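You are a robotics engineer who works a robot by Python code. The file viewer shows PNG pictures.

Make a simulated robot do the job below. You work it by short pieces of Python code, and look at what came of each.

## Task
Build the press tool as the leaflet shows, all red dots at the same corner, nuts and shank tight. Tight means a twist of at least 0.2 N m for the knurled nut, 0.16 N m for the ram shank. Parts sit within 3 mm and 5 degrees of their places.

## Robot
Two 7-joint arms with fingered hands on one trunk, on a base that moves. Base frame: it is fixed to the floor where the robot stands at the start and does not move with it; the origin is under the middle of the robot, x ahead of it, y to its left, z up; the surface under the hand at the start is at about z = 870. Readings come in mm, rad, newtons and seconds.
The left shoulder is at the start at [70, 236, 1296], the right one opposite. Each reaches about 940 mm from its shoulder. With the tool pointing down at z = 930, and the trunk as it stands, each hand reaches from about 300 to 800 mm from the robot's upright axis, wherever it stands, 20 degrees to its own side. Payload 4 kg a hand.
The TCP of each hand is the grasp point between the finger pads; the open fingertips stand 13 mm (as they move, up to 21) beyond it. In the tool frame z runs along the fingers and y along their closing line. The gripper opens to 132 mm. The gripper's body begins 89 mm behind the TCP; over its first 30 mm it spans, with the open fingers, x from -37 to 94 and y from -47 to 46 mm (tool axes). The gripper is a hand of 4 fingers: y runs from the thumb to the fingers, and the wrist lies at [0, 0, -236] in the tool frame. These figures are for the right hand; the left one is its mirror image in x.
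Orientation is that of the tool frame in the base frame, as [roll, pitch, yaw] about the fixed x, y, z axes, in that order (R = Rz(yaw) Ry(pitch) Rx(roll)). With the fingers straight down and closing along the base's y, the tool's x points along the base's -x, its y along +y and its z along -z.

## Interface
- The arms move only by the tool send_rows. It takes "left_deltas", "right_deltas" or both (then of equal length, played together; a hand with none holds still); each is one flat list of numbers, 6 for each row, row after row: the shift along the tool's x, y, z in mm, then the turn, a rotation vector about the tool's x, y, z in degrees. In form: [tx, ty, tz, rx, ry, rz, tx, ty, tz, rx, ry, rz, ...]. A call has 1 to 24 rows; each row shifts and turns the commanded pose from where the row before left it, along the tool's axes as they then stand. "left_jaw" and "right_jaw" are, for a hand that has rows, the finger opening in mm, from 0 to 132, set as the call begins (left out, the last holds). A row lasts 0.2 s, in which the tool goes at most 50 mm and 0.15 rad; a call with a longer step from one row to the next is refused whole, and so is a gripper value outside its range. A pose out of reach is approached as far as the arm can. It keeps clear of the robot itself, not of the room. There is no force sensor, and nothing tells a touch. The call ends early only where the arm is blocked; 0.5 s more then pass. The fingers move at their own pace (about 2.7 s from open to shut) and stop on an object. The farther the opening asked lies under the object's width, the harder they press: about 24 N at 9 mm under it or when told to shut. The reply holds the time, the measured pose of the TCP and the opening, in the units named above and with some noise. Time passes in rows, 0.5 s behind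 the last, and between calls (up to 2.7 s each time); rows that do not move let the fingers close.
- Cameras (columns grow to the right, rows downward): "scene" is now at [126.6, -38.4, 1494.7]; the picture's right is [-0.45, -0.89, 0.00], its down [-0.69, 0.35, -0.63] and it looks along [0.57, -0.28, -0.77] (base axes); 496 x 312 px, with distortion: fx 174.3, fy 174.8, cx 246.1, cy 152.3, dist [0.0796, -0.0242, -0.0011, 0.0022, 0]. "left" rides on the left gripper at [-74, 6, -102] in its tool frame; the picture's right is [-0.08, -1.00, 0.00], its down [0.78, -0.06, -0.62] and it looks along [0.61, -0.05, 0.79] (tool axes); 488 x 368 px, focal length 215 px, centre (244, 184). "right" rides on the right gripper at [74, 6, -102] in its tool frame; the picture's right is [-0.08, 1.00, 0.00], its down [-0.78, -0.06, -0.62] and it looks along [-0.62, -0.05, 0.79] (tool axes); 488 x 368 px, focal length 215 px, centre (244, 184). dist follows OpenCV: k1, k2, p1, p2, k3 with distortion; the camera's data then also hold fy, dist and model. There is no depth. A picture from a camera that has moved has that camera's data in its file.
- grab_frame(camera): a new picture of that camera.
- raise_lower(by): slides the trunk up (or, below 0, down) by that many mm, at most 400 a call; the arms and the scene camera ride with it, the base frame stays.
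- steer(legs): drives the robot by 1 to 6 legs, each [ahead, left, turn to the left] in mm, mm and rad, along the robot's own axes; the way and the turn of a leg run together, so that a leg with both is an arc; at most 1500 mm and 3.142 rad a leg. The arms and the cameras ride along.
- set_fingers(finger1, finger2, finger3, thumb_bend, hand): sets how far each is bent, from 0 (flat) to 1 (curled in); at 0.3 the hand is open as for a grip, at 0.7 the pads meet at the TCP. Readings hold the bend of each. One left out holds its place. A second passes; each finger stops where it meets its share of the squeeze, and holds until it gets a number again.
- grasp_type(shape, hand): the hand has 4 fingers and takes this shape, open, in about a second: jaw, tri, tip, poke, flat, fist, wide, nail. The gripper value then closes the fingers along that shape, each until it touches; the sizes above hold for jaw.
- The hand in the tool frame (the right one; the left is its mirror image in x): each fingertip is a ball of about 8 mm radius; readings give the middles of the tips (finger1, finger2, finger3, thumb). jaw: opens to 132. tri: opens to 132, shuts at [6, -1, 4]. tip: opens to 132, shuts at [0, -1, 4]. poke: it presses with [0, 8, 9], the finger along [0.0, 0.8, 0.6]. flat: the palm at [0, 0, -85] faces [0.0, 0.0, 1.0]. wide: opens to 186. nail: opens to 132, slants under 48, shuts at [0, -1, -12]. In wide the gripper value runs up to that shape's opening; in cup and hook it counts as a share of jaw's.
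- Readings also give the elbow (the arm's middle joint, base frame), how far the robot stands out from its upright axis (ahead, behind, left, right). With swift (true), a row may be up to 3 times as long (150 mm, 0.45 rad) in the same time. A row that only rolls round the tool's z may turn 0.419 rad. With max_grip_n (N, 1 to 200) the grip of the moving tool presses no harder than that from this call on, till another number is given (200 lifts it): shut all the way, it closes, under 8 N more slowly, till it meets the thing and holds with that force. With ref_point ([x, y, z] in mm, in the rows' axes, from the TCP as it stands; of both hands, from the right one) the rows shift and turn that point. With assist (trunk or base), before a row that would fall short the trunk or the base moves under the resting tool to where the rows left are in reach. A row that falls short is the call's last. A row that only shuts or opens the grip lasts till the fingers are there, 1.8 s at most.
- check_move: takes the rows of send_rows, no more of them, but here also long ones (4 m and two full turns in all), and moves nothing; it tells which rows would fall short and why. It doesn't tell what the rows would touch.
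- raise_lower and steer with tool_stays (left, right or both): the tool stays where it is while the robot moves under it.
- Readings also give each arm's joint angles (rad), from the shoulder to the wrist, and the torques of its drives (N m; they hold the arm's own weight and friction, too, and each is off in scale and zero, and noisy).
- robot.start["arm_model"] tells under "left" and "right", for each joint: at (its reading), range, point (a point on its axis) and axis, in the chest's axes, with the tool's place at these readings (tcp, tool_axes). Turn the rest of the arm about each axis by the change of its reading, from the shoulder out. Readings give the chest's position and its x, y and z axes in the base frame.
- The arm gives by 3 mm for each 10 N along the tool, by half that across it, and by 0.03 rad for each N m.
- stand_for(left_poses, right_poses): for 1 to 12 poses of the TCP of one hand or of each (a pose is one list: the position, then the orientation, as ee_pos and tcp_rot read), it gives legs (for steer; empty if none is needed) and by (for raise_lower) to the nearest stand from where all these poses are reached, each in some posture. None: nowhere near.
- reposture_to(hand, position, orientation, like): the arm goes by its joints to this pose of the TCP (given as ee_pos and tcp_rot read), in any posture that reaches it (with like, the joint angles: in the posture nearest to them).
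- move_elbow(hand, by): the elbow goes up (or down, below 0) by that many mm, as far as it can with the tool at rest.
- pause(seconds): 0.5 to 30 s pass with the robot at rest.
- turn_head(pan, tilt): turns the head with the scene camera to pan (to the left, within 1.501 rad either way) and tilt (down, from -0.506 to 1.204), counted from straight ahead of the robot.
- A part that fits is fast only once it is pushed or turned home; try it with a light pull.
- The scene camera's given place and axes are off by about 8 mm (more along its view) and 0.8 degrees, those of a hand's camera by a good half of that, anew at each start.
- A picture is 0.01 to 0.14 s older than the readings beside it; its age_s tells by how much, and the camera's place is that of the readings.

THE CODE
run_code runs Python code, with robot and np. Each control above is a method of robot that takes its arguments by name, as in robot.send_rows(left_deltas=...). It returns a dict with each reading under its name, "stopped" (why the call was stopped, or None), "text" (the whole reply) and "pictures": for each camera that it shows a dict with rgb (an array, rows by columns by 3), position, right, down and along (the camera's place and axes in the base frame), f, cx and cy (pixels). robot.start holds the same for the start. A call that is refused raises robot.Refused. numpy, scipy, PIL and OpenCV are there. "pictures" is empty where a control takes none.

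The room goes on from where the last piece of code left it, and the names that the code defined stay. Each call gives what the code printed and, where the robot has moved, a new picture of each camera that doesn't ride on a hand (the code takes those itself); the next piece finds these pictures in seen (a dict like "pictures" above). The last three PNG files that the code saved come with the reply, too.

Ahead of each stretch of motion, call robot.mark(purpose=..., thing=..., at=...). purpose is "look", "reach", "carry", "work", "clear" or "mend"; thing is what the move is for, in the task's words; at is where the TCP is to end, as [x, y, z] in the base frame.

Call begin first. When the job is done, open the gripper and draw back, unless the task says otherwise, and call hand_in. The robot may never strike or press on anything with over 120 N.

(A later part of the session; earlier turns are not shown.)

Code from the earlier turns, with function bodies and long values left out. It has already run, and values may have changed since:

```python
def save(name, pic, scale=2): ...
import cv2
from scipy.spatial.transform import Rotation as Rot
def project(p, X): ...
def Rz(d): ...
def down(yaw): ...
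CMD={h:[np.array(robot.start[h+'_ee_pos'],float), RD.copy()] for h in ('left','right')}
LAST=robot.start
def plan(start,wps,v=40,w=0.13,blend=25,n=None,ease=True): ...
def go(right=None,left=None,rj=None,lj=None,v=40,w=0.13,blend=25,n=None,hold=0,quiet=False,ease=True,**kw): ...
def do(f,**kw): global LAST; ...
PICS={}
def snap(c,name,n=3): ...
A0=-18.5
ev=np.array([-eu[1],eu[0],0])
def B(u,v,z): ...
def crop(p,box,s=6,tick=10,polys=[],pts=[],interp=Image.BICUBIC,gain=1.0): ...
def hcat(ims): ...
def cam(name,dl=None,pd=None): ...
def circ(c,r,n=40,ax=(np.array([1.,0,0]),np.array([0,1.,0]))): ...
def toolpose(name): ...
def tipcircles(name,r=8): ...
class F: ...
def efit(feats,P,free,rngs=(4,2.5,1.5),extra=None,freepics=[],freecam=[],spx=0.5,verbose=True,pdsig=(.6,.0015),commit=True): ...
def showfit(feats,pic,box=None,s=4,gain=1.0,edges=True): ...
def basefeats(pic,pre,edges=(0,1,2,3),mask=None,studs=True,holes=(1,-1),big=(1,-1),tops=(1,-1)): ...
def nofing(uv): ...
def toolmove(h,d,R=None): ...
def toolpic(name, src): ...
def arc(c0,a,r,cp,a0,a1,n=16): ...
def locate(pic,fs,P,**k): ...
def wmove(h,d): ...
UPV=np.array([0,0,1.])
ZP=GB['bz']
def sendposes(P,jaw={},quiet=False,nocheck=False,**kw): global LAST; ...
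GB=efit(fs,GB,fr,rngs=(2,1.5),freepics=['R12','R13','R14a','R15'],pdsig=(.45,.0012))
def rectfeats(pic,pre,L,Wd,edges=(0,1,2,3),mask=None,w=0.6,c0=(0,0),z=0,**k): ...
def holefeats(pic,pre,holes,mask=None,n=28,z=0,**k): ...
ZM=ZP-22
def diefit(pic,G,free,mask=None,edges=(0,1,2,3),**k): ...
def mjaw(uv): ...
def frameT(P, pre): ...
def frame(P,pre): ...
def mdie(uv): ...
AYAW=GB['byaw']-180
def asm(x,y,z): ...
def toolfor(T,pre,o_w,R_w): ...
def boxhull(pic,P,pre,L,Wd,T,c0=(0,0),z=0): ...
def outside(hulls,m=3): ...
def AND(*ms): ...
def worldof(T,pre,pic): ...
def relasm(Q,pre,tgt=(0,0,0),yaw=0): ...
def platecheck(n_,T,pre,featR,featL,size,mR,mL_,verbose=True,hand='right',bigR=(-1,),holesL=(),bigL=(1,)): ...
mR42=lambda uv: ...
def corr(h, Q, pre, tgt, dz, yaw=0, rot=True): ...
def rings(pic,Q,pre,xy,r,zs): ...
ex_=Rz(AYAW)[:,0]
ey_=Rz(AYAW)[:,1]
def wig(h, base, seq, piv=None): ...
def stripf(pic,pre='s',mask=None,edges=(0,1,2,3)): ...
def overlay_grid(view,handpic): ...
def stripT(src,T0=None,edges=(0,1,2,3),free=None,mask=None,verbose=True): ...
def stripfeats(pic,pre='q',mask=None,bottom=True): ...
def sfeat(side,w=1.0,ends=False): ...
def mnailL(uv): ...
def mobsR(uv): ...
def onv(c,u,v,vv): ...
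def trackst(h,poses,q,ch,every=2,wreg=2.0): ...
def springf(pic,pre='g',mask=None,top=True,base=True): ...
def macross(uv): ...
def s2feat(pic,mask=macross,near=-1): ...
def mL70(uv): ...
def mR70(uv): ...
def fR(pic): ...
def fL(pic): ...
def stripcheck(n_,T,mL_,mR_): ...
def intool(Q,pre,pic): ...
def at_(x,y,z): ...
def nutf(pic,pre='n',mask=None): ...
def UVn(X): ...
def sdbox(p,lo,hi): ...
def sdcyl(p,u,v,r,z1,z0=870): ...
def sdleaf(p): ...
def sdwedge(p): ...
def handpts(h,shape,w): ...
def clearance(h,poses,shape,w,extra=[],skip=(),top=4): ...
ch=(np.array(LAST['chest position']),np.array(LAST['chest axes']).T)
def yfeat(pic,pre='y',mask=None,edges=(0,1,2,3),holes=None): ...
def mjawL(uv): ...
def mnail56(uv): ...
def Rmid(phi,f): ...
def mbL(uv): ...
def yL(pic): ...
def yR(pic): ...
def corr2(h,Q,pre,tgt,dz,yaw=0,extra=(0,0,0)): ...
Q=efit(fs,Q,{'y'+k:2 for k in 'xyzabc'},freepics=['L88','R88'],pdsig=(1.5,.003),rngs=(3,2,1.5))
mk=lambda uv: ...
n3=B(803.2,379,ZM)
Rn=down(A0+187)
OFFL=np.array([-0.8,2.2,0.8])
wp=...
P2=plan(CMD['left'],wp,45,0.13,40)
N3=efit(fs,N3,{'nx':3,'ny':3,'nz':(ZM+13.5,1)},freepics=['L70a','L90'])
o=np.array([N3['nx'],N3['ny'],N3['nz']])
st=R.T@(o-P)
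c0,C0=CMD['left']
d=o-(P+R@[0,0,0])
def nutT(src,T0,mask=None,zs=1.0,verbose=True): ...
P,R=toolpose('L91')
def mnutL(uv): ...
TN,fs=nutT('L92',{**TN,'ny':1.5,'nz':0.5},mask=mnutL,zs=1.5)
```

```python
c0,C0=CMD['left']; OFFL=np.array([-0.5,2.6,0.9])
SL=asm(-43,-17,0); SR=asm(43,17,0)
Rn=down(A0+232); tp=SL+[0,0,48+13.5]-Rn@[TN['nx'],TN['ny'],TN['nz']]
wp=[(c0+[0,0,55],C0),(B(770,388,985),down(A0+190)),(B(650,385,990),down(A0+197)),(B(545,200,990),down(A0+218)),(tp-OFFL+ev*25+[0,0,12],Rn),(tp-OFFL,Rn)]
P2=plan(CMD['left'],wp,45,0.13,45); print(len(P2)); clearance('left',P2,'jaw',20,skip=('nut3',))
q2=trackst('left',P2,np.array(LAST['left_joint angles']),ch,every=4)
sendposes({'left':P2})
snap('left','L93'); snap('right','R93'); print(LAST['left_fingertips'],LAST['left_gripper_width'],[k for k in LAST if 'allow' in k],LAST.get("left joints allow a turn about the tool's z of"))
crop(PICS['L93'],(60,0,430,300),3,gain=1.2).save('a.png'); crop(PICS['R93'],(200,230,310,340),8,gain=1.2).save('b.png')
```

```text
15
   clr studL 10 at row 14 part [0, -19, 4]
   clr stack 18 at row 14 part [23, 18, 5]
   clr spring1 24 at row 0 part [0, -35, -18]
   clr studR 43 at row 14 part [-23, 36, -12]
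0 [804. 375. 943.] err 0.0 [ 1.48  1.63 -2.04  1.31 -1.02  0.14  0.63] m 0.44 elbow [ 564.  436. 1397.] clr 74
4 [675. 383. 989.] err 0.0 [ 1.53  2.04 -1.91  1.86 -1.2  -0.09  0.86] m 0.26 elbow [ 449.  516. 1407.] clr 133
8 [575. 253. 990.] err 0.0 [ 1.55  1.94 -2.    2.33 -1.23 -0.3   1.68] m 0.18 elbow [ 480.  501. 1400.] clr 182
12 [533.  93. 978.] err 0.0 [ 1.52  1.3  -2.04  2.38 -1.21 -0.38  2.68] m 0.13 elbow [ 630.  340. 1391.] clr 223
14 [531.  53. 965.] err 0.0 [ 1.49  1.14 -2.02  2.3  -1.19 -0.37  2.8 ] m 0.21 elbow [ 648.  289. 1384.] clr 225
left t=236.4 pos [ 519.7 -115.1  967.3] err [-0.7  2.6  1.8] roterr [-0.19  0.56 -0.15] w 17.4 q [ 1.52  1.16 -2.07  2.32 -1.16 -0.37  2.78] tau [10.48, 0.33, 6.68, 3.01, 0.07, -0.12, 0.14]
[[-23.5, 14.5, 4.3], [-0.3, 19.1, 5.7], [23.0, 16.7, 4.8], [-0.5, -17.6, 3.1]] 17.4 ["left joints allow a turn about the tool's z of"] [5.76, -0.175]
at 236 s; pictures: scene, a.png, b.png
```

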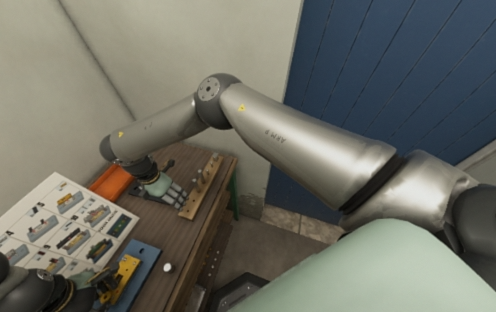

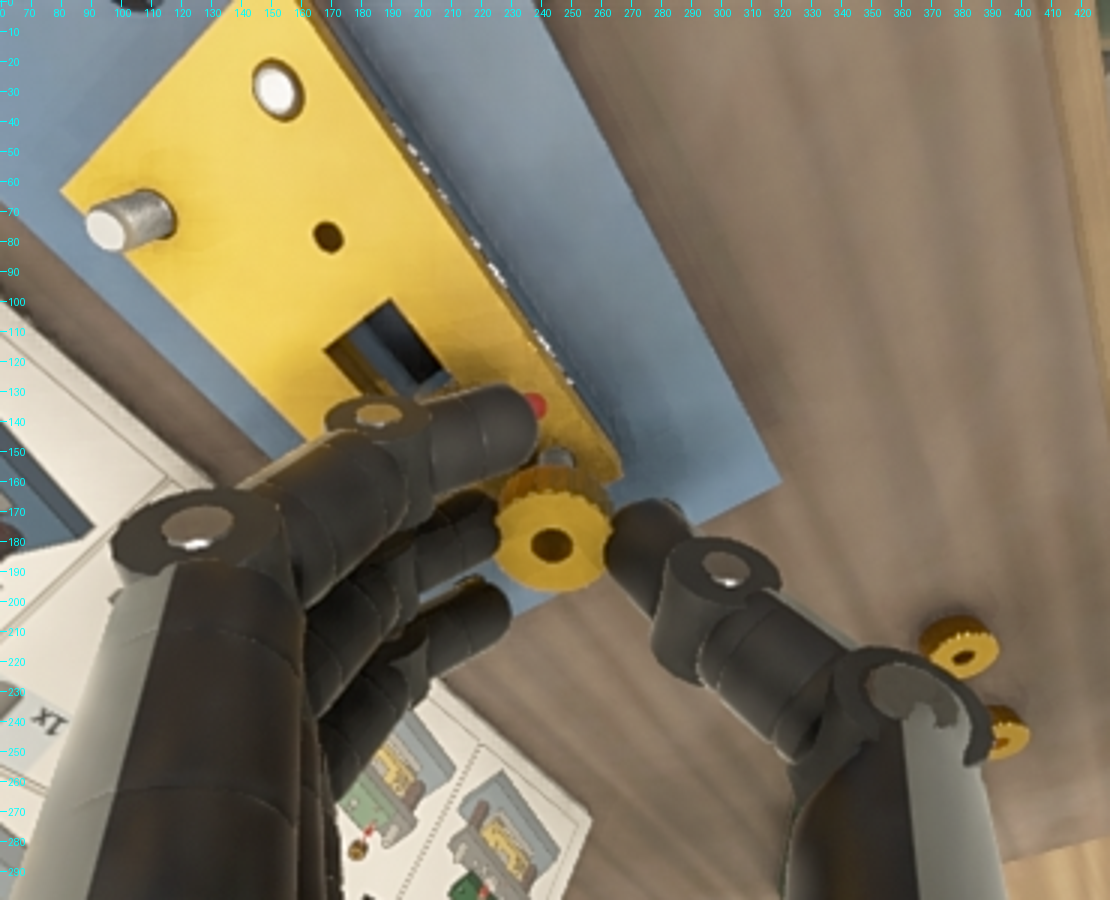

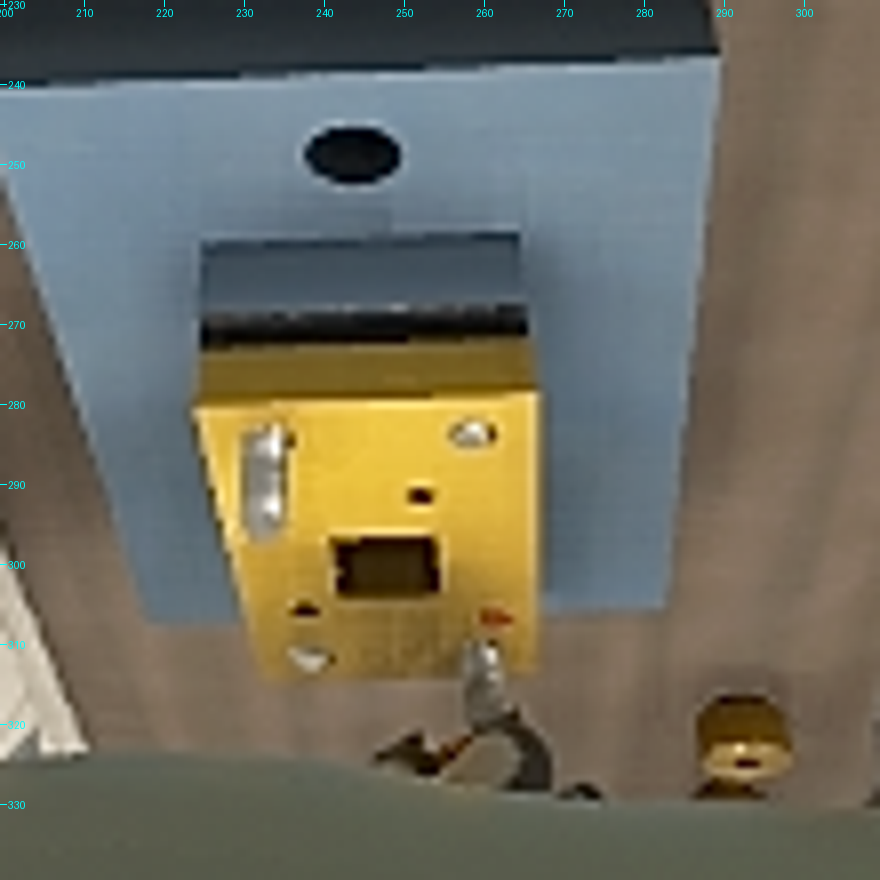

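```python
GST={k:v for k,v in Q.items() if k.startswith('y') }
def handmask(pic,shape='jaw',w=None,extra=[],m=2.0):
    h=PICS[pic]['hand']; w=PICS[pic]['read'][h+'_gripper_width'] if w is None else w
    Hp=handpts(h,shape,w); Hp=Hp[Hp[:,2]>-95]
    if len(extra): Hp=np.vstack([Hp,np.array(extra,float)])
    c=cam(toolpic('tmpmask',pic)); M=np.zeros((368,488),np.uint8)
    for x in Hp:
        w_=x[:3]-c['position']; D=np.linalg.norm(w_); w_/=D; a_=np.cross(w_,[0,1,0.]); a_/=np.linalg.norm(a_)
        pts=circ(x[:3],(x[3]+m)*D/np.sqrt(max(D*D-(x[3]+m)**2,1)),16,ax=(a_,np.cross(w_,a_)))
        if (((pts-c['position'])@c['along'])<3).any(): continue
        cv2.fillConvexPoly(M,project(c,pts).round().astype(np.int32),1)
    M[318:]=1
    def f(uv):
        u=np.clip(uv[:,0].round().astype(int),0,487); v=np.clip(uv[:,1].round().astype(int),0,367)
        return (M[v,u]==0)&(uv[:,0]>3)&(uv[:,0]<484)&(uv[:,1]>3)
    f.M=M; return f
def stackfeats(pic,mask,Pq,others=[]):
    hull=[boxhull(pic,Pq,'y',111,57,30)]+others
    fs=basefeats(pic,'b',mask=AND(mask,outside(hull)),holes=(),studs=False)
    fs+=yfeat(pic,mask=AND(mask,outside(others)) if others else mask,holes=[(22,-7.4,2.4),(-22,17,2.4)])
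    return fs
PQ={**GB,**GST}
mk=handmask('L93',extra=[[0,1,3,14],[0,1,10,14]])
fs=stackfeats('L93',mk,PQ); locate('L93',fs,PQ,rngs=(4,2.5,1.5))
TN,fn=nutT('L93',TN,mask=mnutL,zs=0.6)
def nutrel(pic,TN,S,Hn=13.5):
    P,R=toolpose(pic); top=P+R@[TN['nx'],TN['ny'],TN['nz']]; ax=R@Rot.from_rotvec(np.radians([TN['na'],TN['nb'],0])).as_matrix()[:,2]
    return Rz(AYAW).T@(top+R[:,2]*Hn-S),np.degrees(Rz(AYAW).T@R[:,2])[:2],np.degrees(Rz(AYAW).T@ax)[:2]
print(nutrel('L93',TN,SL))
showfit(fs,'L93',box=(40,0,400,240),s=3).save('a.png')
```

```text
L93 [ 0.12  0.16 -0.52] [ 0.09 -0.33  0.12]
  med|r| {'L93': 0.14}
nx=-0.13(0.40) ny=1.60(0.08) nz=1.25(0.53) na=2.52(0.85) nb=-1.94(0.69)
  med|r| {'tL93': 0.21}
(array([ 0.12,  0.57, 48.63]), array([ 0.19, -0.04]), array([ 0.16, -3.22]))
at 236 s; pictures: a.png
```

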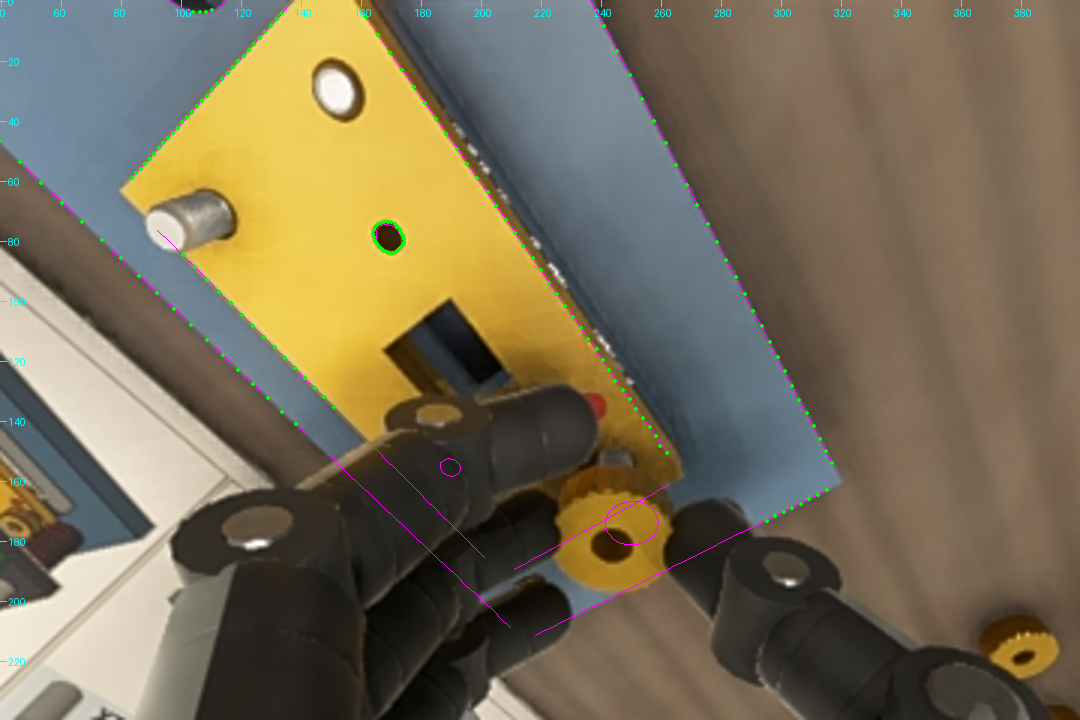

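```python
c0,C0=CMD['left']; c1=c0-ex_*0.1-ey_*0.35
sendposes({'left':[(c1-[0,0,z],C0) for z in (2,4.5,6.5,8.3)]})
def nutcheck(n,S,TN,zs=0.8,show=True,others=[]):
    snap('left','L'+n); pic='L'+n
    mk=handmask(pic,extra=[[0,1,3,14],[0,1,10,14]])
    fs=stackfeats(pic,mk,PQ,others); locate(pic,fs,PQ,rngs=(4,2.5,1.5),verbose=False)
    TN,fn=nutT(pic,{**TN,'na':0,'nb':0},mask=mnutL,zs=zs)
    P,R=toolpose(pic); print('TCP',Rz(AYAW).T@(P-S),'nut bottom',nutrel(pic,TN,S),LAST['left_gripper_width'],LAST['left_fingertips'])
    if show: hcat([showfit(fs,pic,box=(60,0,420,240),s=2,edges=False),crop(PICS[pic],(200,140,290,220),6,gain=1.3,polys=[f.uv for f in fn])]).save('a.png')
    return TN
TN=nutcheck('94',SL,TN)
snap('right','R94'); crop(PICS['R94'],(230,285,300,335),12,gain=1.2).save('b.png')
```

```text
left t=237.7 pos [ 518.5 -115.   959.8] err [-1.6  2.5  2.6] roterr [-0.25 -0.1   0.3 ] w 17.3 q [ 1.5   1.15 -2.08  2.31 -1.14 -0.4   2.78] tau [9.96, 1.52, 5.56, 2.95, -0.03, 0.01, 0.06]
nx=-0.02(0.49) ny=1.17(0.08) nz=1.68(0.66) na=-0.49(0.78) nb=-3.98(0.70)
  med|r| {'tL94': 0.15}
TCP [-1.21 -0.97 55.58] nut bottom (array([-0.41,  0.03, 40.41]), array([0.26, 0.33]), array([ 3.7 , -1.72])) 17.3 [[-23.2, 15.5, 4.9], [-0.3, 19.1, 5.7], [23.0, 16.7, 4.8], [0.2, -18.2, 3.3]]
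at 238 s; pictures: scene, a.png, b.png
```

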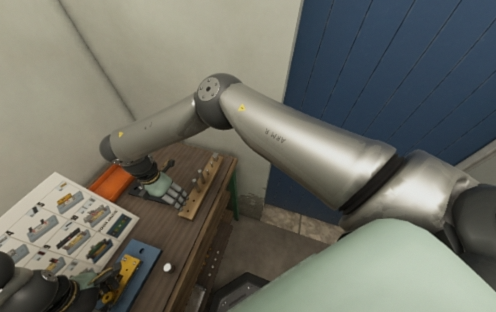

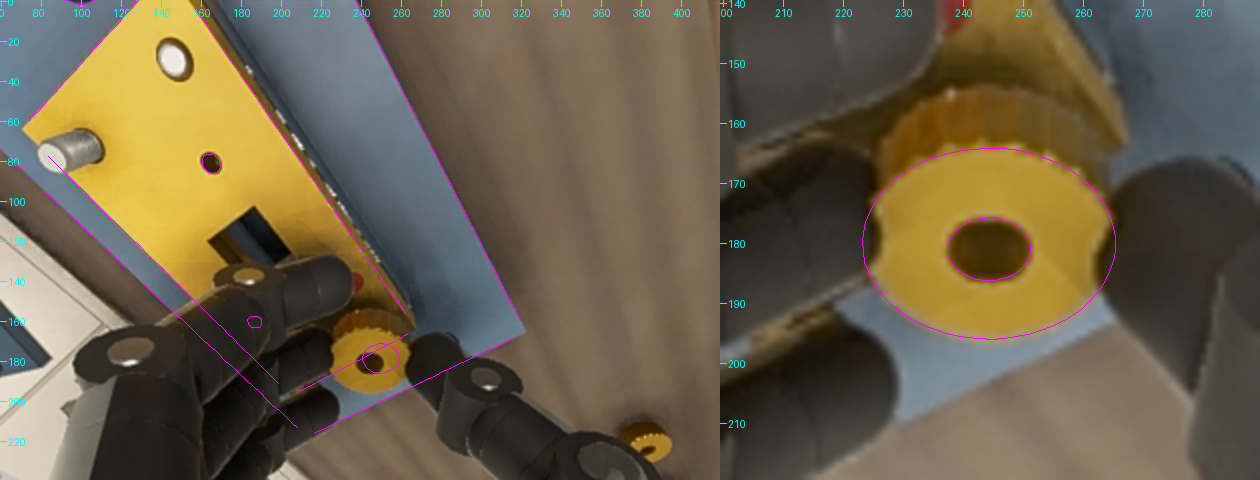

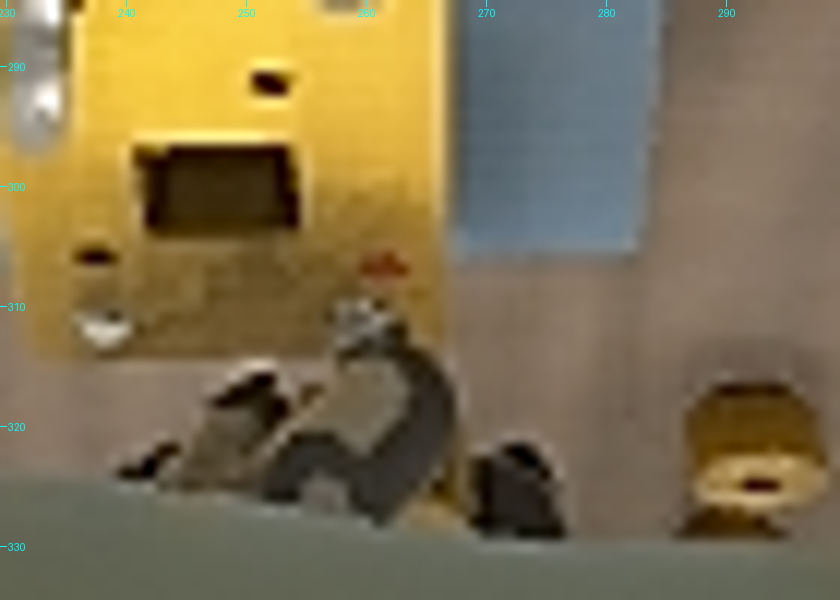

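```python
for kw in ({},{'ref_point':[0,1.2,0]},{'swift':True}):
    for row in ([0,0,0.2,0,0,23.5],[0.4,0.1,0.2,0,0,23.5]):
        try:
            r=robot.check_move(left_deltas=row*3,**kw); print(kw,row,r['text'][:200])
        except Exception as e: print(kw,row,'ERR',str(e)[:300])
print(LAST['text'][-900:])
```

```text
{} [0, 0, 0.2, 0, 0, 23.5] every row is in reach
left fingertips at the last pose, as now bent (base frame): [[491.0, -113.0, 953.0], [508.0, -130.0, 952.0], [527.0, -142.0, 953.0], [530.0, -100.0, 954.0]]
{} [0.4, 0.1, 0.2, 0, 0, 23.5] every row is in reach
left fingertips at the last pose, as now bent (base frame): [[492.0, -113.0, 953.0], [509.0, -130.0, 952.0], [528.0, -142.0, 953.0], [531.0, -100.0, 954.0]]
{'ref_point': [0, 1.2, 0]} [0, 0, 0.2, 0, 0, 23.5] every row is in reach
left fingertips at the last pose, as now bent (base frame): [[492.0, -113.0, 953.0], [509.0, -130.0, 952.0], [529.0, -142.0, 953.0], [531.0, -100.0, 954.0]]
{'ref_point': [0, 1.2, 0]} [0.4, 0.1, 0.2, 0, 0, 23.5] every row is in reach
left fingertips at the last pose, as now bent (base frame): [[494.0, -113.0, 953.0], [510.0, -130.0, 952.0], [530.0, -142.0, 953.0], [532.0, -100.0, 954.0]]
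{'swift': True} [0, 0, 0.2, 0, 0, 23.5] every row is in reach
left fingertips at the last pose, as now bent (base frame): [[491.0, -113.0, 953.0], [508.0, -130.0, 952.0], [527.0, -142.0, 953.0], [530.0, -100.0, 954.0]]
{'swift': True} [0.4, 0.1, 0.2, 0, 0, 23.5] every row is in reach
left fingertips at the last pose, as now bent (base frame): [[492.0, -113.0, 953.0], [509.0, -130.0, 952.0], [528.0, -142.0, 953.0], [531.0, -100.0, 954.0]]
1, -0.396, 2.777]
left_joint torques: [9.96, 1.52, 5.56, 2.95, -0.03, 0.01, 0.06]
left_elbow: [702.1, 71.7, 1387.1]
right_ee_pos: [436.0, -395.7, 970.7]
right_tcp_rot: [3.138, 0.001, -1.892]
right_gripper_width: 121.3
right_shape: jaw
right_bend: [0.34, 0.33, 0.33, 0.33]
right_fingertips: [[23.0, 67.8, 4.7], [-0.4, 68.3, 6.2], [-23.0, 68.1, 6.0], [-0.1, -70.4, 4.1]]
right_joint angles: [1.606, -0.237, -2.154, 1.094, -1.047, 0.291, -0.963]
right_joint torques: [17.65, 0.8, 8.56, -2.14, -0.01, -0.09, 0.01]
right_elbow: [175.1, -375.0, 1408.4]
left joints allow a turn about the tool's z of: [5.76, -0.175]
trunk travel left (down, up): [-894.0, 46.0]
robot x, y, heading: [116.0, 43.7, -1.113]
stands out: [610.0, 288.0, 618.0, 304.0]
chest position: [116.1, 40.0, 1414.3]
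chest axes: [[0.4436, -0.8962, -0.0018], [0.8962, 0.4436, -0.0009], [0.0016, -0.0012, 1.0]]
head pan, tilt: [-0.464, 0.883]
at 238 s; pictures: scene
```

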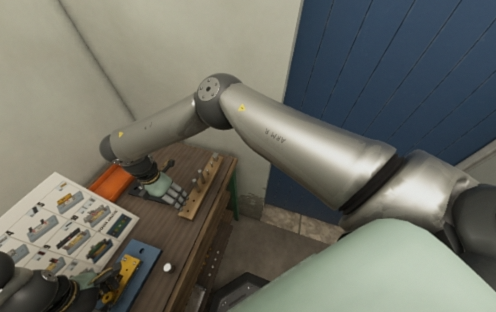

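```python
robot.mark(purpose='work',thing='knurled nut',at=[float(x) for x in SL+[0,0,45]])
def rollposes(h,ang,off=(0,0,0),dz=0,dxy=(0,0,0),step=23.8,zprof=None,start=None):
    c,C=CMD[h] if start is None else start; off=np.array(off,float); cen=c+C@off
    n=max(2,int(np.ceil(abs(ang)/step+0.9))); s_=np.ones(n); s_[0]=0.6; s_[-1]=0.5
    s_=np.cumsum(s_)/s_.sum(); out=[]
    for i,x in enumerate(s_):
        R=C@Rz(ang*x); z=x if zprof is None else zprof(x)
        out.append((cen+np.array(dxy)*min(1,3*x)-[0,0,dz*z]-R@off,R))
    return out
def sendroll(h,poses,jaw=None,**kw):
    try: return sendposes({h:poses},{h:jaw},**kw)
    except robot.Refused as e:
        print('refused:',str(e)[:200]); return sendposes({h:poses},{h:jaw},swift=True,**kw)
sendroll('left',rollposes('left',320,off=(0,1.2,0),dz=2.5,dxy=ex_*0.3,zprof=lambda x:0.55*min(1,5*x)+0.45*x))
TN=nutcheck('95',SL,TN)
snap('right','R95'); crop(PICS['R95'],(230,285,300,335),12,gain=1.2).save('b.png')
```

```text
left t=241.2 pos [ 518.8 -115.7  957.7] err [-0.7  2.8  3. ] roterr [0.02 0.27 0.07] w 17.3 q [ 1.58  1.12 -2.19  2.3  -1.09 -0.38 -2.8 ] tau [9.49, 0.17, 6.33, 3.03, -0.07, 0.17, 0.09]
nx=0.35(0.51) ny=1.23(0.09) nz=2.34(0.68) na=-0.61(0.99) nb=-3.36(0.75)
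  med|r| {'tL95': 0.24}
TCP [-0.97 -1.47 52.68] nut bottom (array([-1.35, -0.27, 36.84]), array([ 0.05, -0.06]), array([3.38, 0.66])) 17.3 [[-23.0, 14.0, 4.3], [-0.3, 19.1, 5.7], [23.1, 15.8, 5.5], [0.2, -18.2, 3.3]]
at 241 s; pictures: scene, a.png, b.png
```

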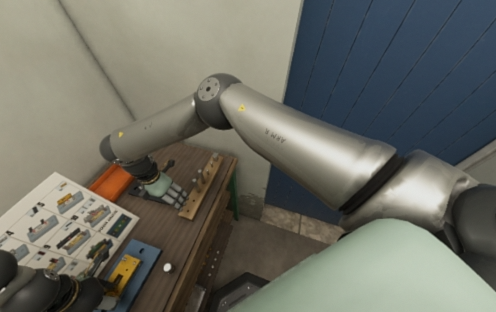

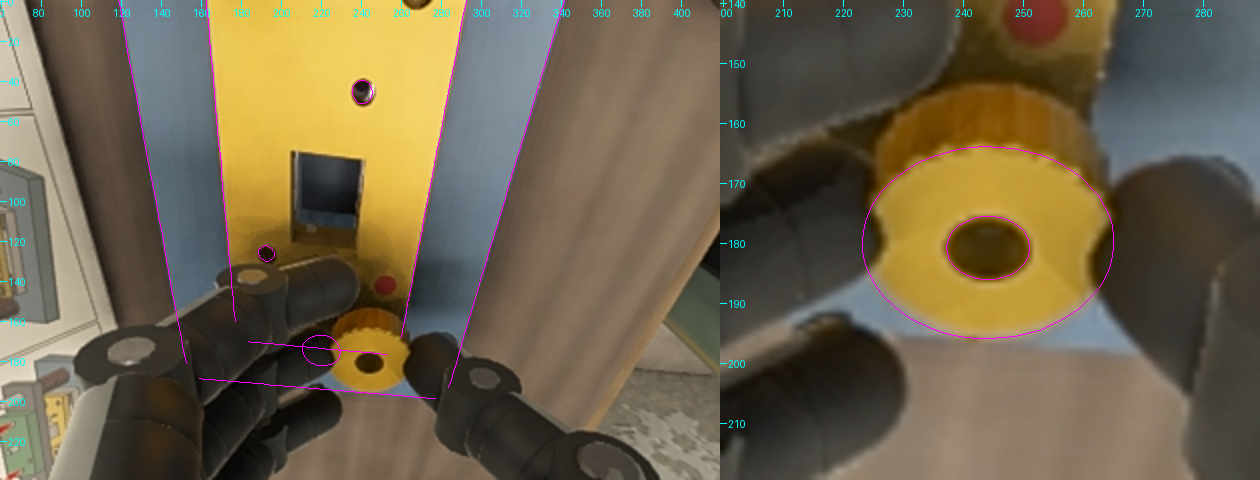

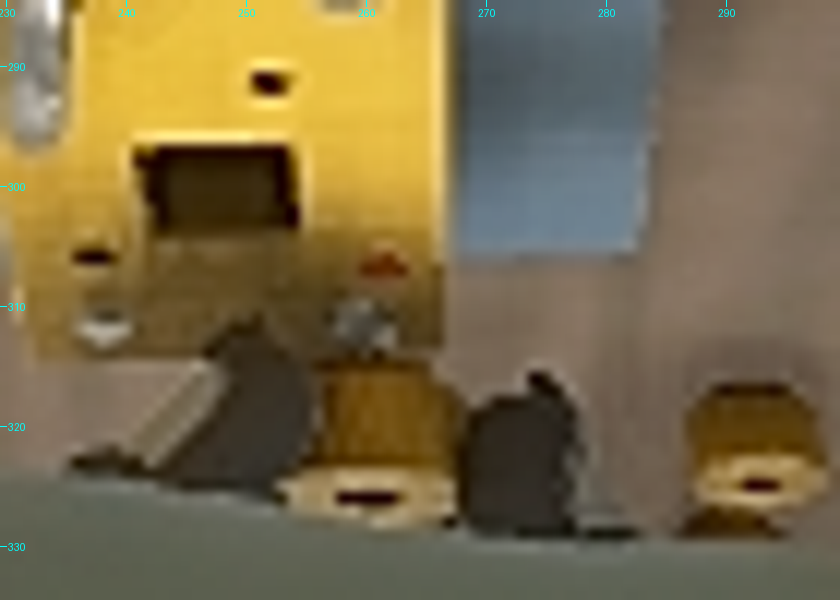

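```python
def nutz(pics,S,z0,freexy=0.15,bottom=None,verbose=False):
    N={'nx':S[0],'ny':S[1],'nz':S[2]+z0,'nR':12.55,'nr':4.15,'nH':10.}
    fs=[]
    for p in pics:
        if PICS[p]['hand']=='left': fs+=nutf(p,mask=mnutL)
        else:
            fs+=nutf(p,mask=lambda uv:uv[:,1]<327)
            fs.append(F(p,lambda P,c:arc(np.array([P['nx'],P['ny'],P['nz']-P['nH']]),UPV,P['nR'],c,-40,40,24),minc=3))
    N=efit(fs,N,{'nx':freexy,'ny':freexy,'nz':3,'nH':3},verbose=verbose); return N,fs
for p,z0 in (('L94',54),('L95',52)):
    N,fs=nutz([p],SL,z0); print(p,N['nz']-ZP)
fs=basefeats('R95','b',mask=AND(nofing,lambda uv:uv[:,1]<305),holes=(),big=(-1,),studs=False)+yR('R95')[:3]; locate('R95',fs,PQ)
N,fs=nutz(['L95','R95'],SL,52,freexy=2,verbose=True); print(Rz(AYAW).T@(np.array([N['nx'],N['ny'],N['nz']])-SL))
showfit(fs,'R95',box=(240,295,285,335),s=18).save('a.png')
```

```text
L94 54.123155607935246
L95 52.18832153107337

  R95 [-0.41 -0.63 -0.45] [-0.11 -0.05  0.09]
  med|r| {'R95': 0.16}
nx=520.29(0.09) ny=-115.44(0.20) nz=955.00(0.25) nH=10.31(0.34)
  med|r| {'L95': 0.3, 'R95': 0.23}
[-0.82 -0.14 51.24]
at 241 s; pictures: a.png
```

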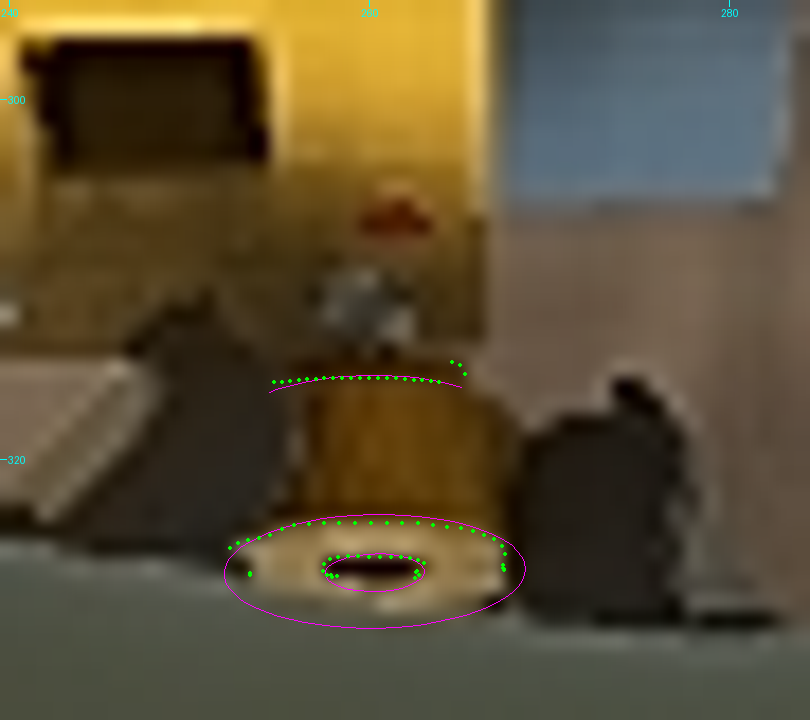

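```python
ps=rollposes('left',-320,off=(0,1.2,0),dz=-0.8)
sendroll('left',[tuple(CMD['left'])]+ps,jaw=33)
def freenut(n,S,z0,others=[],show=True,freexy=0.15):
    snap('left','L'+n); pic='L'+n
    mk=handmask(pic,extra=[[0,1,3,14],[0,1,10,14]])
    fs=stackfeats(pic,mk,PQ,others); locate(pic,fs,PQ,rngs=(4,2.5,1.5),verbose=False)
    N={'nx':S[0],'ny':S[1],'nz':S[2]+z0,'nR':12.55,'nr':4.15}
    fn=nutf(pic); N=efit(fn,N,{'nx':freexy,'ny':freexy,'nz':3},verbose=False)
    P,R=toolpose(pic); o=np.array([N['nx'],N['ny'],N['nz']])
    print('TCP',Rz(AYAW).T@(P-S),'nut top',Rz(AYAW).T@(o-S),'in tool',R.T@(o-P),LAST['left_gripper_width'])
    if show: hcat([showfit(fs,pic,box=(60,0,420,240),s=2,edges=False),crop(PICS[pic],(200,140,290,220),6,gain=1.3,polys=[f.uv for f in fn])]).save('a.png')
    return N
N=freenut('96',SL,52)
TNf,_=nutT('L96',{**TN,'na':0,'nb':0},zs=1.5)
```

```text
left t=245.9 pos [ 518.5 -115.4  957.6] err [-1.5  2.4  2.1] roterr [-0.02  0.19  0.08] w 32.4 q [ 1.4   1.17 -1.96  2.3  -1.19 -0.4   2.77] tau [9.98, 1.72, 6.38, 3.28, 0.21, -0.05, 0.07]
TCP [-1.4  -1.8  53.91] nut top [-0.08 -0.1  48.35] in tool [-0.    2.13  5.57] 32.4
nx=-0.40(0.41) ny=2.10(0.06) nz=5.00(0.57) na=-1.50(0.80) nb=-0.87(0.73)
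  med|r| {'tL96': 0.18}
at 246 s; pictures: scene, a.png
```

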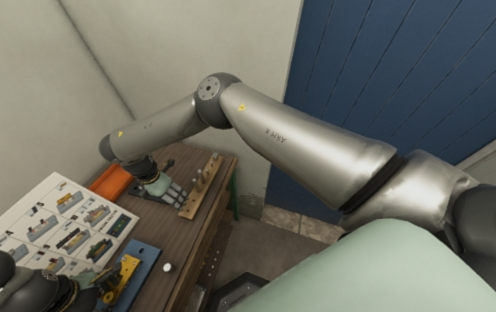

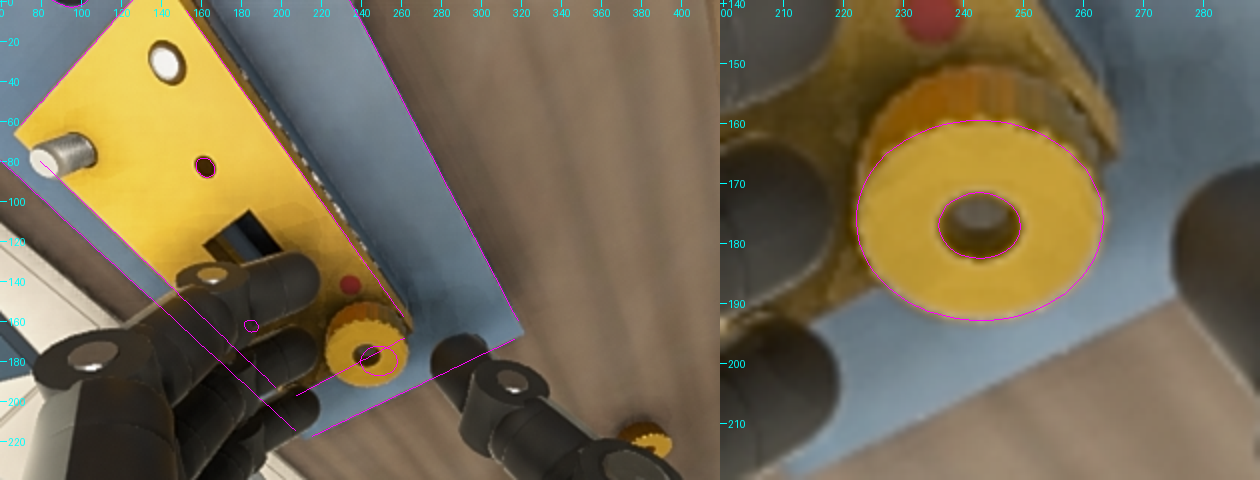

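```python
p1=toolmove('left',(-0.1,0.9,4.3))
sendposes({'left':plan(CMD['left'],[p1],n=2)},quiet=True)
sendroll('left',[p1]+rollposes('left',320,off=(0,1.2,0),dz=2.3,zprof=lambda x:0.55*min(1,5*x)+0.45*x,start=p1),jaw=16,max_grip_n=10)
TN=nutcheck('97',SL,TN)
N,fs=nutz(['L97'],SL,47.5); print('top',N['nz']-ZP)
snap('right','R97'); crop(PICS['R97'],(230,285,300,335),12,gain=1.2).save('b.png')
```

```text
left t=250.9 pos [ 517.7 -115.6  950.2] err [-2.2  3.7  1.3] roterr [ 0.02  0.27 -0.16] w 17.6 q [ 1.58  1.1  -2.22  2.28 -1.06 -0.39 -2.82] tau [10.86, 1.1, 5.82, 2.98, -0.02, -0.08, 0.09]
nx=1.36(0.52) ny=1.04(0.09) nz=1.20(0.68) na=-2.01(0.99) nb=1.09(0.84)
  med|r| {'tL97': 0.26}
TCP [-0.49 -1.46 46.84] nut bottom (array([-1.83, -0.47, 32.14]), array([ 0.18, -0.02]), array([-0.97,  1.96])) 17.6 [[-22.5, 14.4, 5.2], [-0.2, 19.3, 6.6], [23.5, 13.8, 4.1], [-0.4, -17.5, 3.2]]
top 48.054452170306035
at 251 s; pictures: scene, a.png, b.png
```

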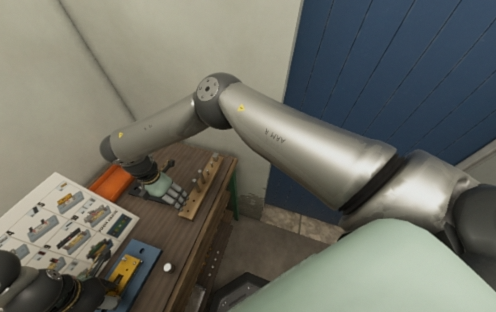

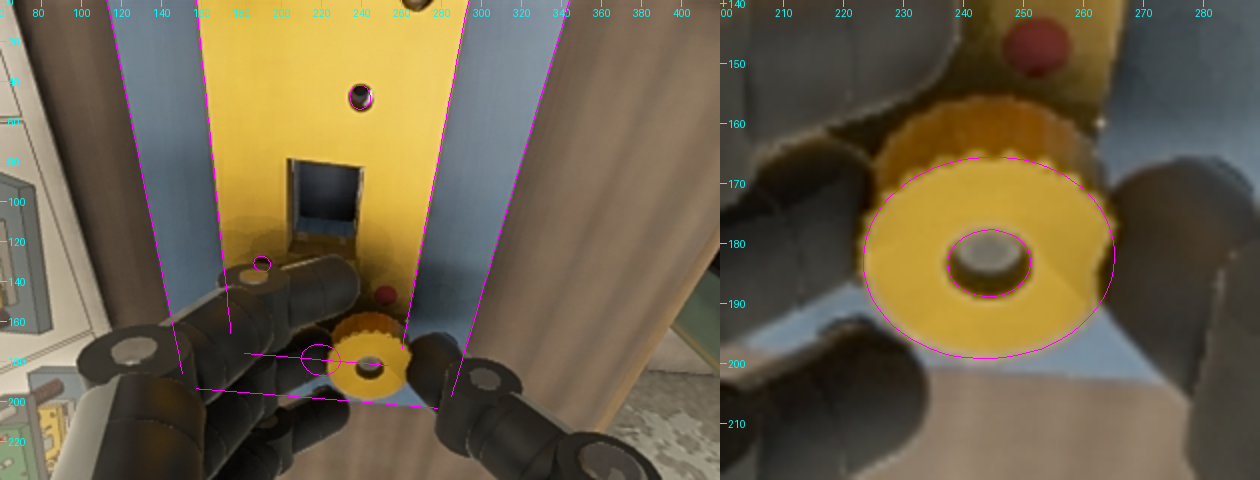

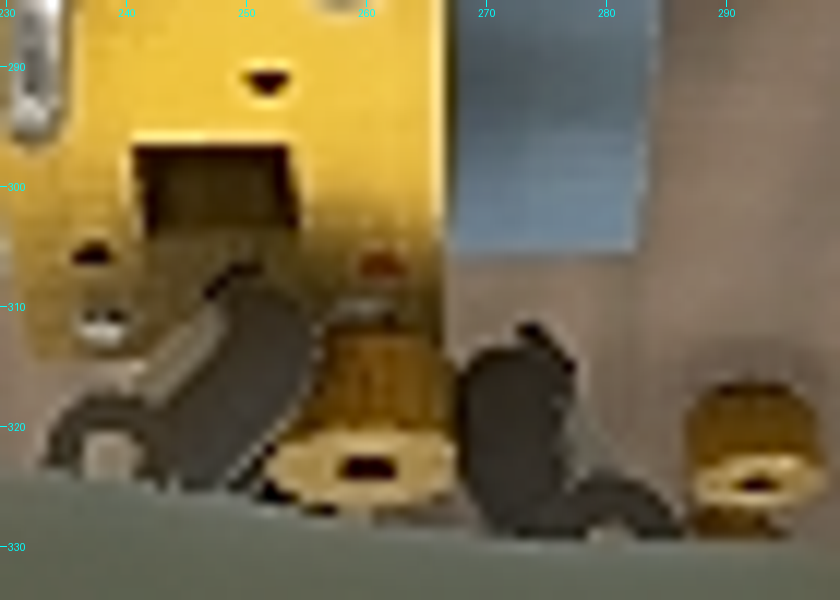

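```python
def studdepth(src,T0,d0,mask=None,verbose=False,rs=2.95):
    t=toolpic('t'+src,src); C=lambda P:np.array([P['nx'],P['ny'],P['nz']]); ax=(np.array([1.,0,0]),np.array([0,-1.,0]))
    fs=[F(t,lambda P,c:circ(C(P),12.55,60,ax=ax),mask,minc=4),F(t,lambda P,c:circ(C(P),4.15,28,ax=ax),minc=4,pol=-1)]
    T=efit(fs,{**T0,'dp':d0},{'nx':3,'ny':3,'nz':1.0},verbose=False)
    f=F(t,lambda P,c:arc(C(P)+[0,0,P['dp']],np.array([0,0,-1.]),rs,c,130,230,20),minc=4,chan=[0,0,1.])
    T=efit([f],T,{'dp':3},rngs=(3,2,1.5),verbose=verbose)
    return T,fs+[f]
ims=[]
for p,z,d0 in (('L96',5.3,5.5),('L97',0,4.3)):
    T,fs=studdepth(p,{'nx':0,'ny':1.5,'nz':z},d0,mnutL); print(p,{k:round(v,2) for k,v in T.items()}); ims.append(showfit(fs,'t'+p,box=(228,162,260,196),s=16,gain=1.4))
hcat(ims).save('a.png')
```

```text
L96 {'nx': np.float64(0.09), 'ny': np.float64(2.13), 'nz': np.float64(5.71), 'dp': np.float64(3.59)}
L97 {'nx': np.float64(0.37), 'ny': np.float64(1.12), 'nz': np.float64(-0.08), 'dp': np.float64(2.45)}
at 251 s; pictures: a.png
```

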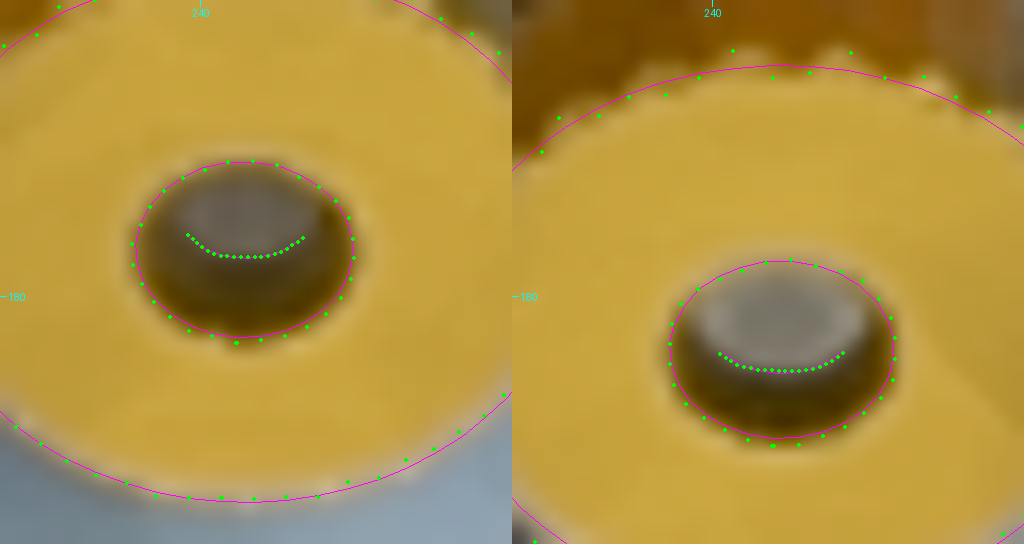

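```python
def back(h,ang=320,off=(0,1.2,0),dz=0,dxy=(0,0,0),wopen=33):
    sendroll(h,[tuple(CMD[h])]+rollposes(h,-ang,off=off,dz=dz,dxy=dxy),jaw=wopen,quiet=True)
def fwd(h,ang=320,off=(0,1.2,0),dz=0,F_=20,wclose=14,first=True):
    sendroll(h,([tuple(CMD[h])] if first else [])+rollposes(h,ang,off=off,dz=dz),jaw=wclose,max_grip_n=F_)
back('left',dz=0.0,dxy=ex_*0.4+ey_*0.3)
N=freenut('98',SL,47,show=False); T,fs=studdepth('L98',{'nx':0,'ny':1.2,'nz':0},2.4); print('dp',T['dp'],T)
fwd('left',dz=0.6)
TN=nutcheck('99',SL,TN); T,fs=studdepth('L99',{'nx':0,'ny':1.2,'nz':0.3},1.3,mnutL); print('dp',T['dp'],T)
snap('right','R99'); crop(PICS['R99'],(230,285,300,335),12,gain=1.2).save('b.png')
```

```text
TCP [-0.91 -0.42 46.64] nut top [-0.01 -0.08 47.4 ] in tool [-0.5   0.83 -0.76] 32.1
dp 2.308290596786653 {'nx': np.float64(-0.7211629701707963), 'ny': np.float64(0.8101832987330247), 'nz': np.float64(-0.9897473205866694), 'dp': np.float64(2.308290596786653)}
left t=260.2 pos [ 518.8 -116.8  950.9] err [-1.2  3.   2.6] roterr [ 0.04  0.32 -0.22] w 16.4 q [ 1.58  1.1  -2.2   2.28 -1.06 -0.39 -2.82] tau [11.15, 0.08, 7.08, 2.5, 0.26, -0.37, 0.03]
nx=0.53(0.50) ny=0.45(0.09) nz=0.51(0.66) na=-2.02(0.93) nb=0.76(0.85)
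  med|r| {'tL99': 0.3}
TCP [ 0.48 -0.69 46.75] nut bottom (array([-0.06, -0.28, 32.73]), array([ 0.02, -0.06]), array([-0.79,  1.94])) 16.4 [[-23.1, 12.0, 3.6], [0.5, 17.5, 6.1], [23.2, 11.7, 4.7], [0.0, -18.4, 3.1]]
dp 1.1493167747163997 {'nx': np.float64(0.10724117958556015), 'ny': np.float64(0.45007786304516206), 'nz': np.float64(-0.007042223151485571), 'dp': np.float64(1.1493167747163997)}
at 260 s; pictures: scene, a.png, b.png
```

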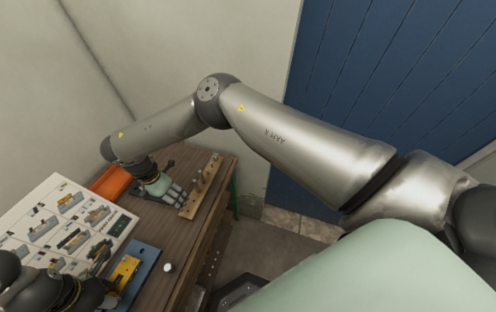

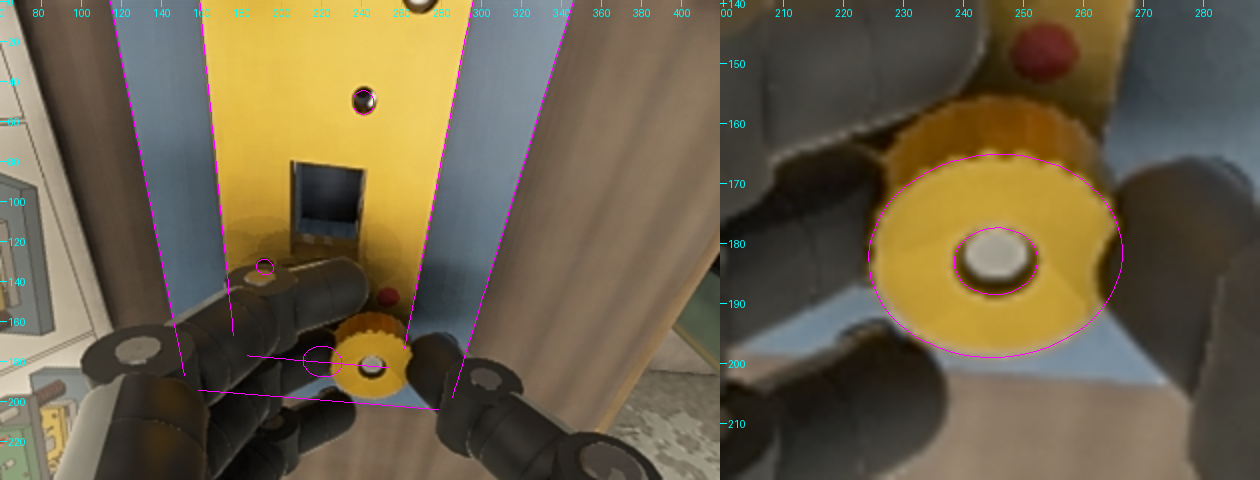

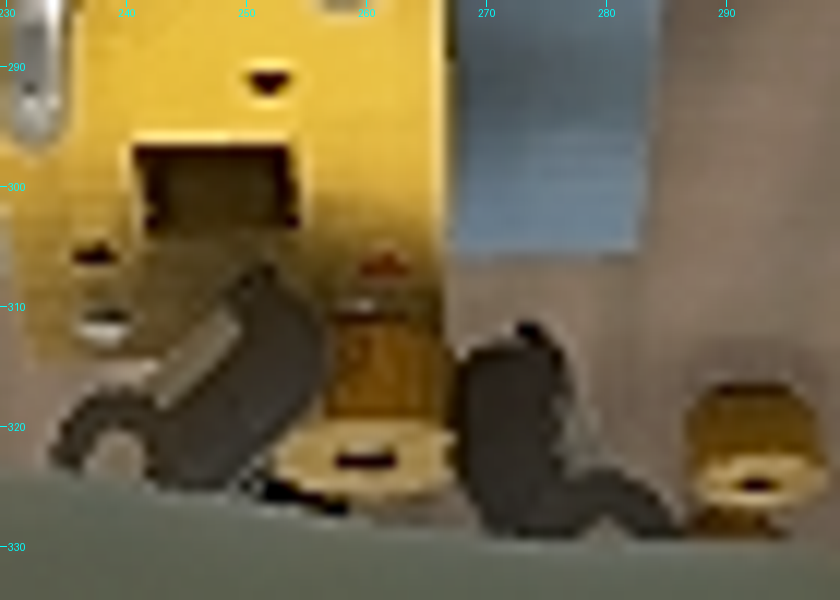

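```python
def studdepth2(src,T0,d0,mask=None):
    # stud tip near or above the nut's top: fit its whole top circle
    t=toolpic('t'+src,src); C=lambda P:np.array([P['nx'],P['ny'],P['nz']]); ax=(np.array([1.,0,0]),np.array([0,-1.,0]))
    fs=[F(t,lambda P,c:circ(C(P),12.55,60,ax=ax),mask,minc=4)]
    T=efit(fs,{**T0,'dp':d0},{'nx':3,'ny':3,'nz':0.5},verbose=False)
    f=F(t,lambda P,c:circ(C(P)+[0,0,P['dp']],2.95,24,ax=ax),minc=4,chan=[0,0,1.],pol=1)
    T=efit([f],T,{'dp':3},rngs=(2,1.5),verbose=False)
    return T,fs+[f]
T,_=studdepth2('L99',{'nx':0,'ny':0.5,'nz':0.3},1.1,mnutL); print('dp99',T['dp'])
OFFN=(0,0.6,0); ims=[]
for k,n in enumerate(('100','101')):
    back('left',off=OFFN,dz=0.3)
    fwd('left',off=OFFN,dz=0.3)
    TN=nutcheck(n,SL,TN,show=False); T,fs=studdepth2('L'+n,{'nx':0,'ny':0.5,'nz':TN['nz']},T['dp']-1.1,mnutL); print('dp',T['dp'])
    ims.append(crop(PICS['L'+n],(200,140,290,220),6,gain=1.3,polys=[f.uv for f in fs]))
    if abs(LAST['left_joint torques'][6])>0.2: break
hcat(ims).save('a.png')
snap('right','R101'); crop(PICS['R101'],(230,285,300,335),12,gain=1.2).save('b.png')
```

```text
dp99 1.101095917492086
left t=269.1 pos [ 516.8 -115.6  951.3] err [-3.2  4.2  3.6] roterr [-0.29  0.42 -0.05] w 17.0 q [ 1.57  1.11 -2.2   2.28 -1.06 -0.4  -2.82] tau [10.92, 0.52, 5.95, 2.68, -0.62, 0.12, 0.01]
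nx=0.18(0.50) ny=1.20(0.08) nz=0.42(0.66) na=-2.45(0.89) nb=0.64(0.77)
  med|r| {'tL100': 0.22}
TCP [ 0.77 -1.42 46.31] nut bottom (array([ 0.63, -0.24, 32.39]), array([ 0.36, -0.03]), array([-0.36,  2.4 ])) 17.0 [[-22.2, 12.3, 3.3], [0.3, 18.4, 6.1], [22.8, 10.9, 3.7], [0.3, -16.8, 2.8]]
dp 0.1626178043890984
left t=278.4 pos [ 518.3 -117.   950.9] err [-1.7  2.8  3.8] roterr [ 0.19  0.46 -0.05] w 15.8 q [ 1.6   1.1  -2.22  2.29 -1.07 -0.38 -2.81] tau [9.98, -0.26, 5.7, 2.07, 0.12, 0.02, 0.11]
nx=-0.54(0.49) ny=0.44(0.09) nz=0.95(0.66) na=-1.35(0.89) nb=-1.71(0.73)
  med|r| {'tL101': 0.22}
TCP [ 0.7  -0.77 46.76] nut bottom (array([ 1.22, -0.34, 32.31]), array([-0.03, -0.12]), array([1.63, 1.28])) 15.8 [[-22.9, 13.0, 3.1], [0.5, 18.6, 4.6], [23.2, 13.2, 3.9], [0.4, -17.3, 3.1]]
dp -0.7390540485398331
at 278 s; pictures: scene, a.png, b.png
```

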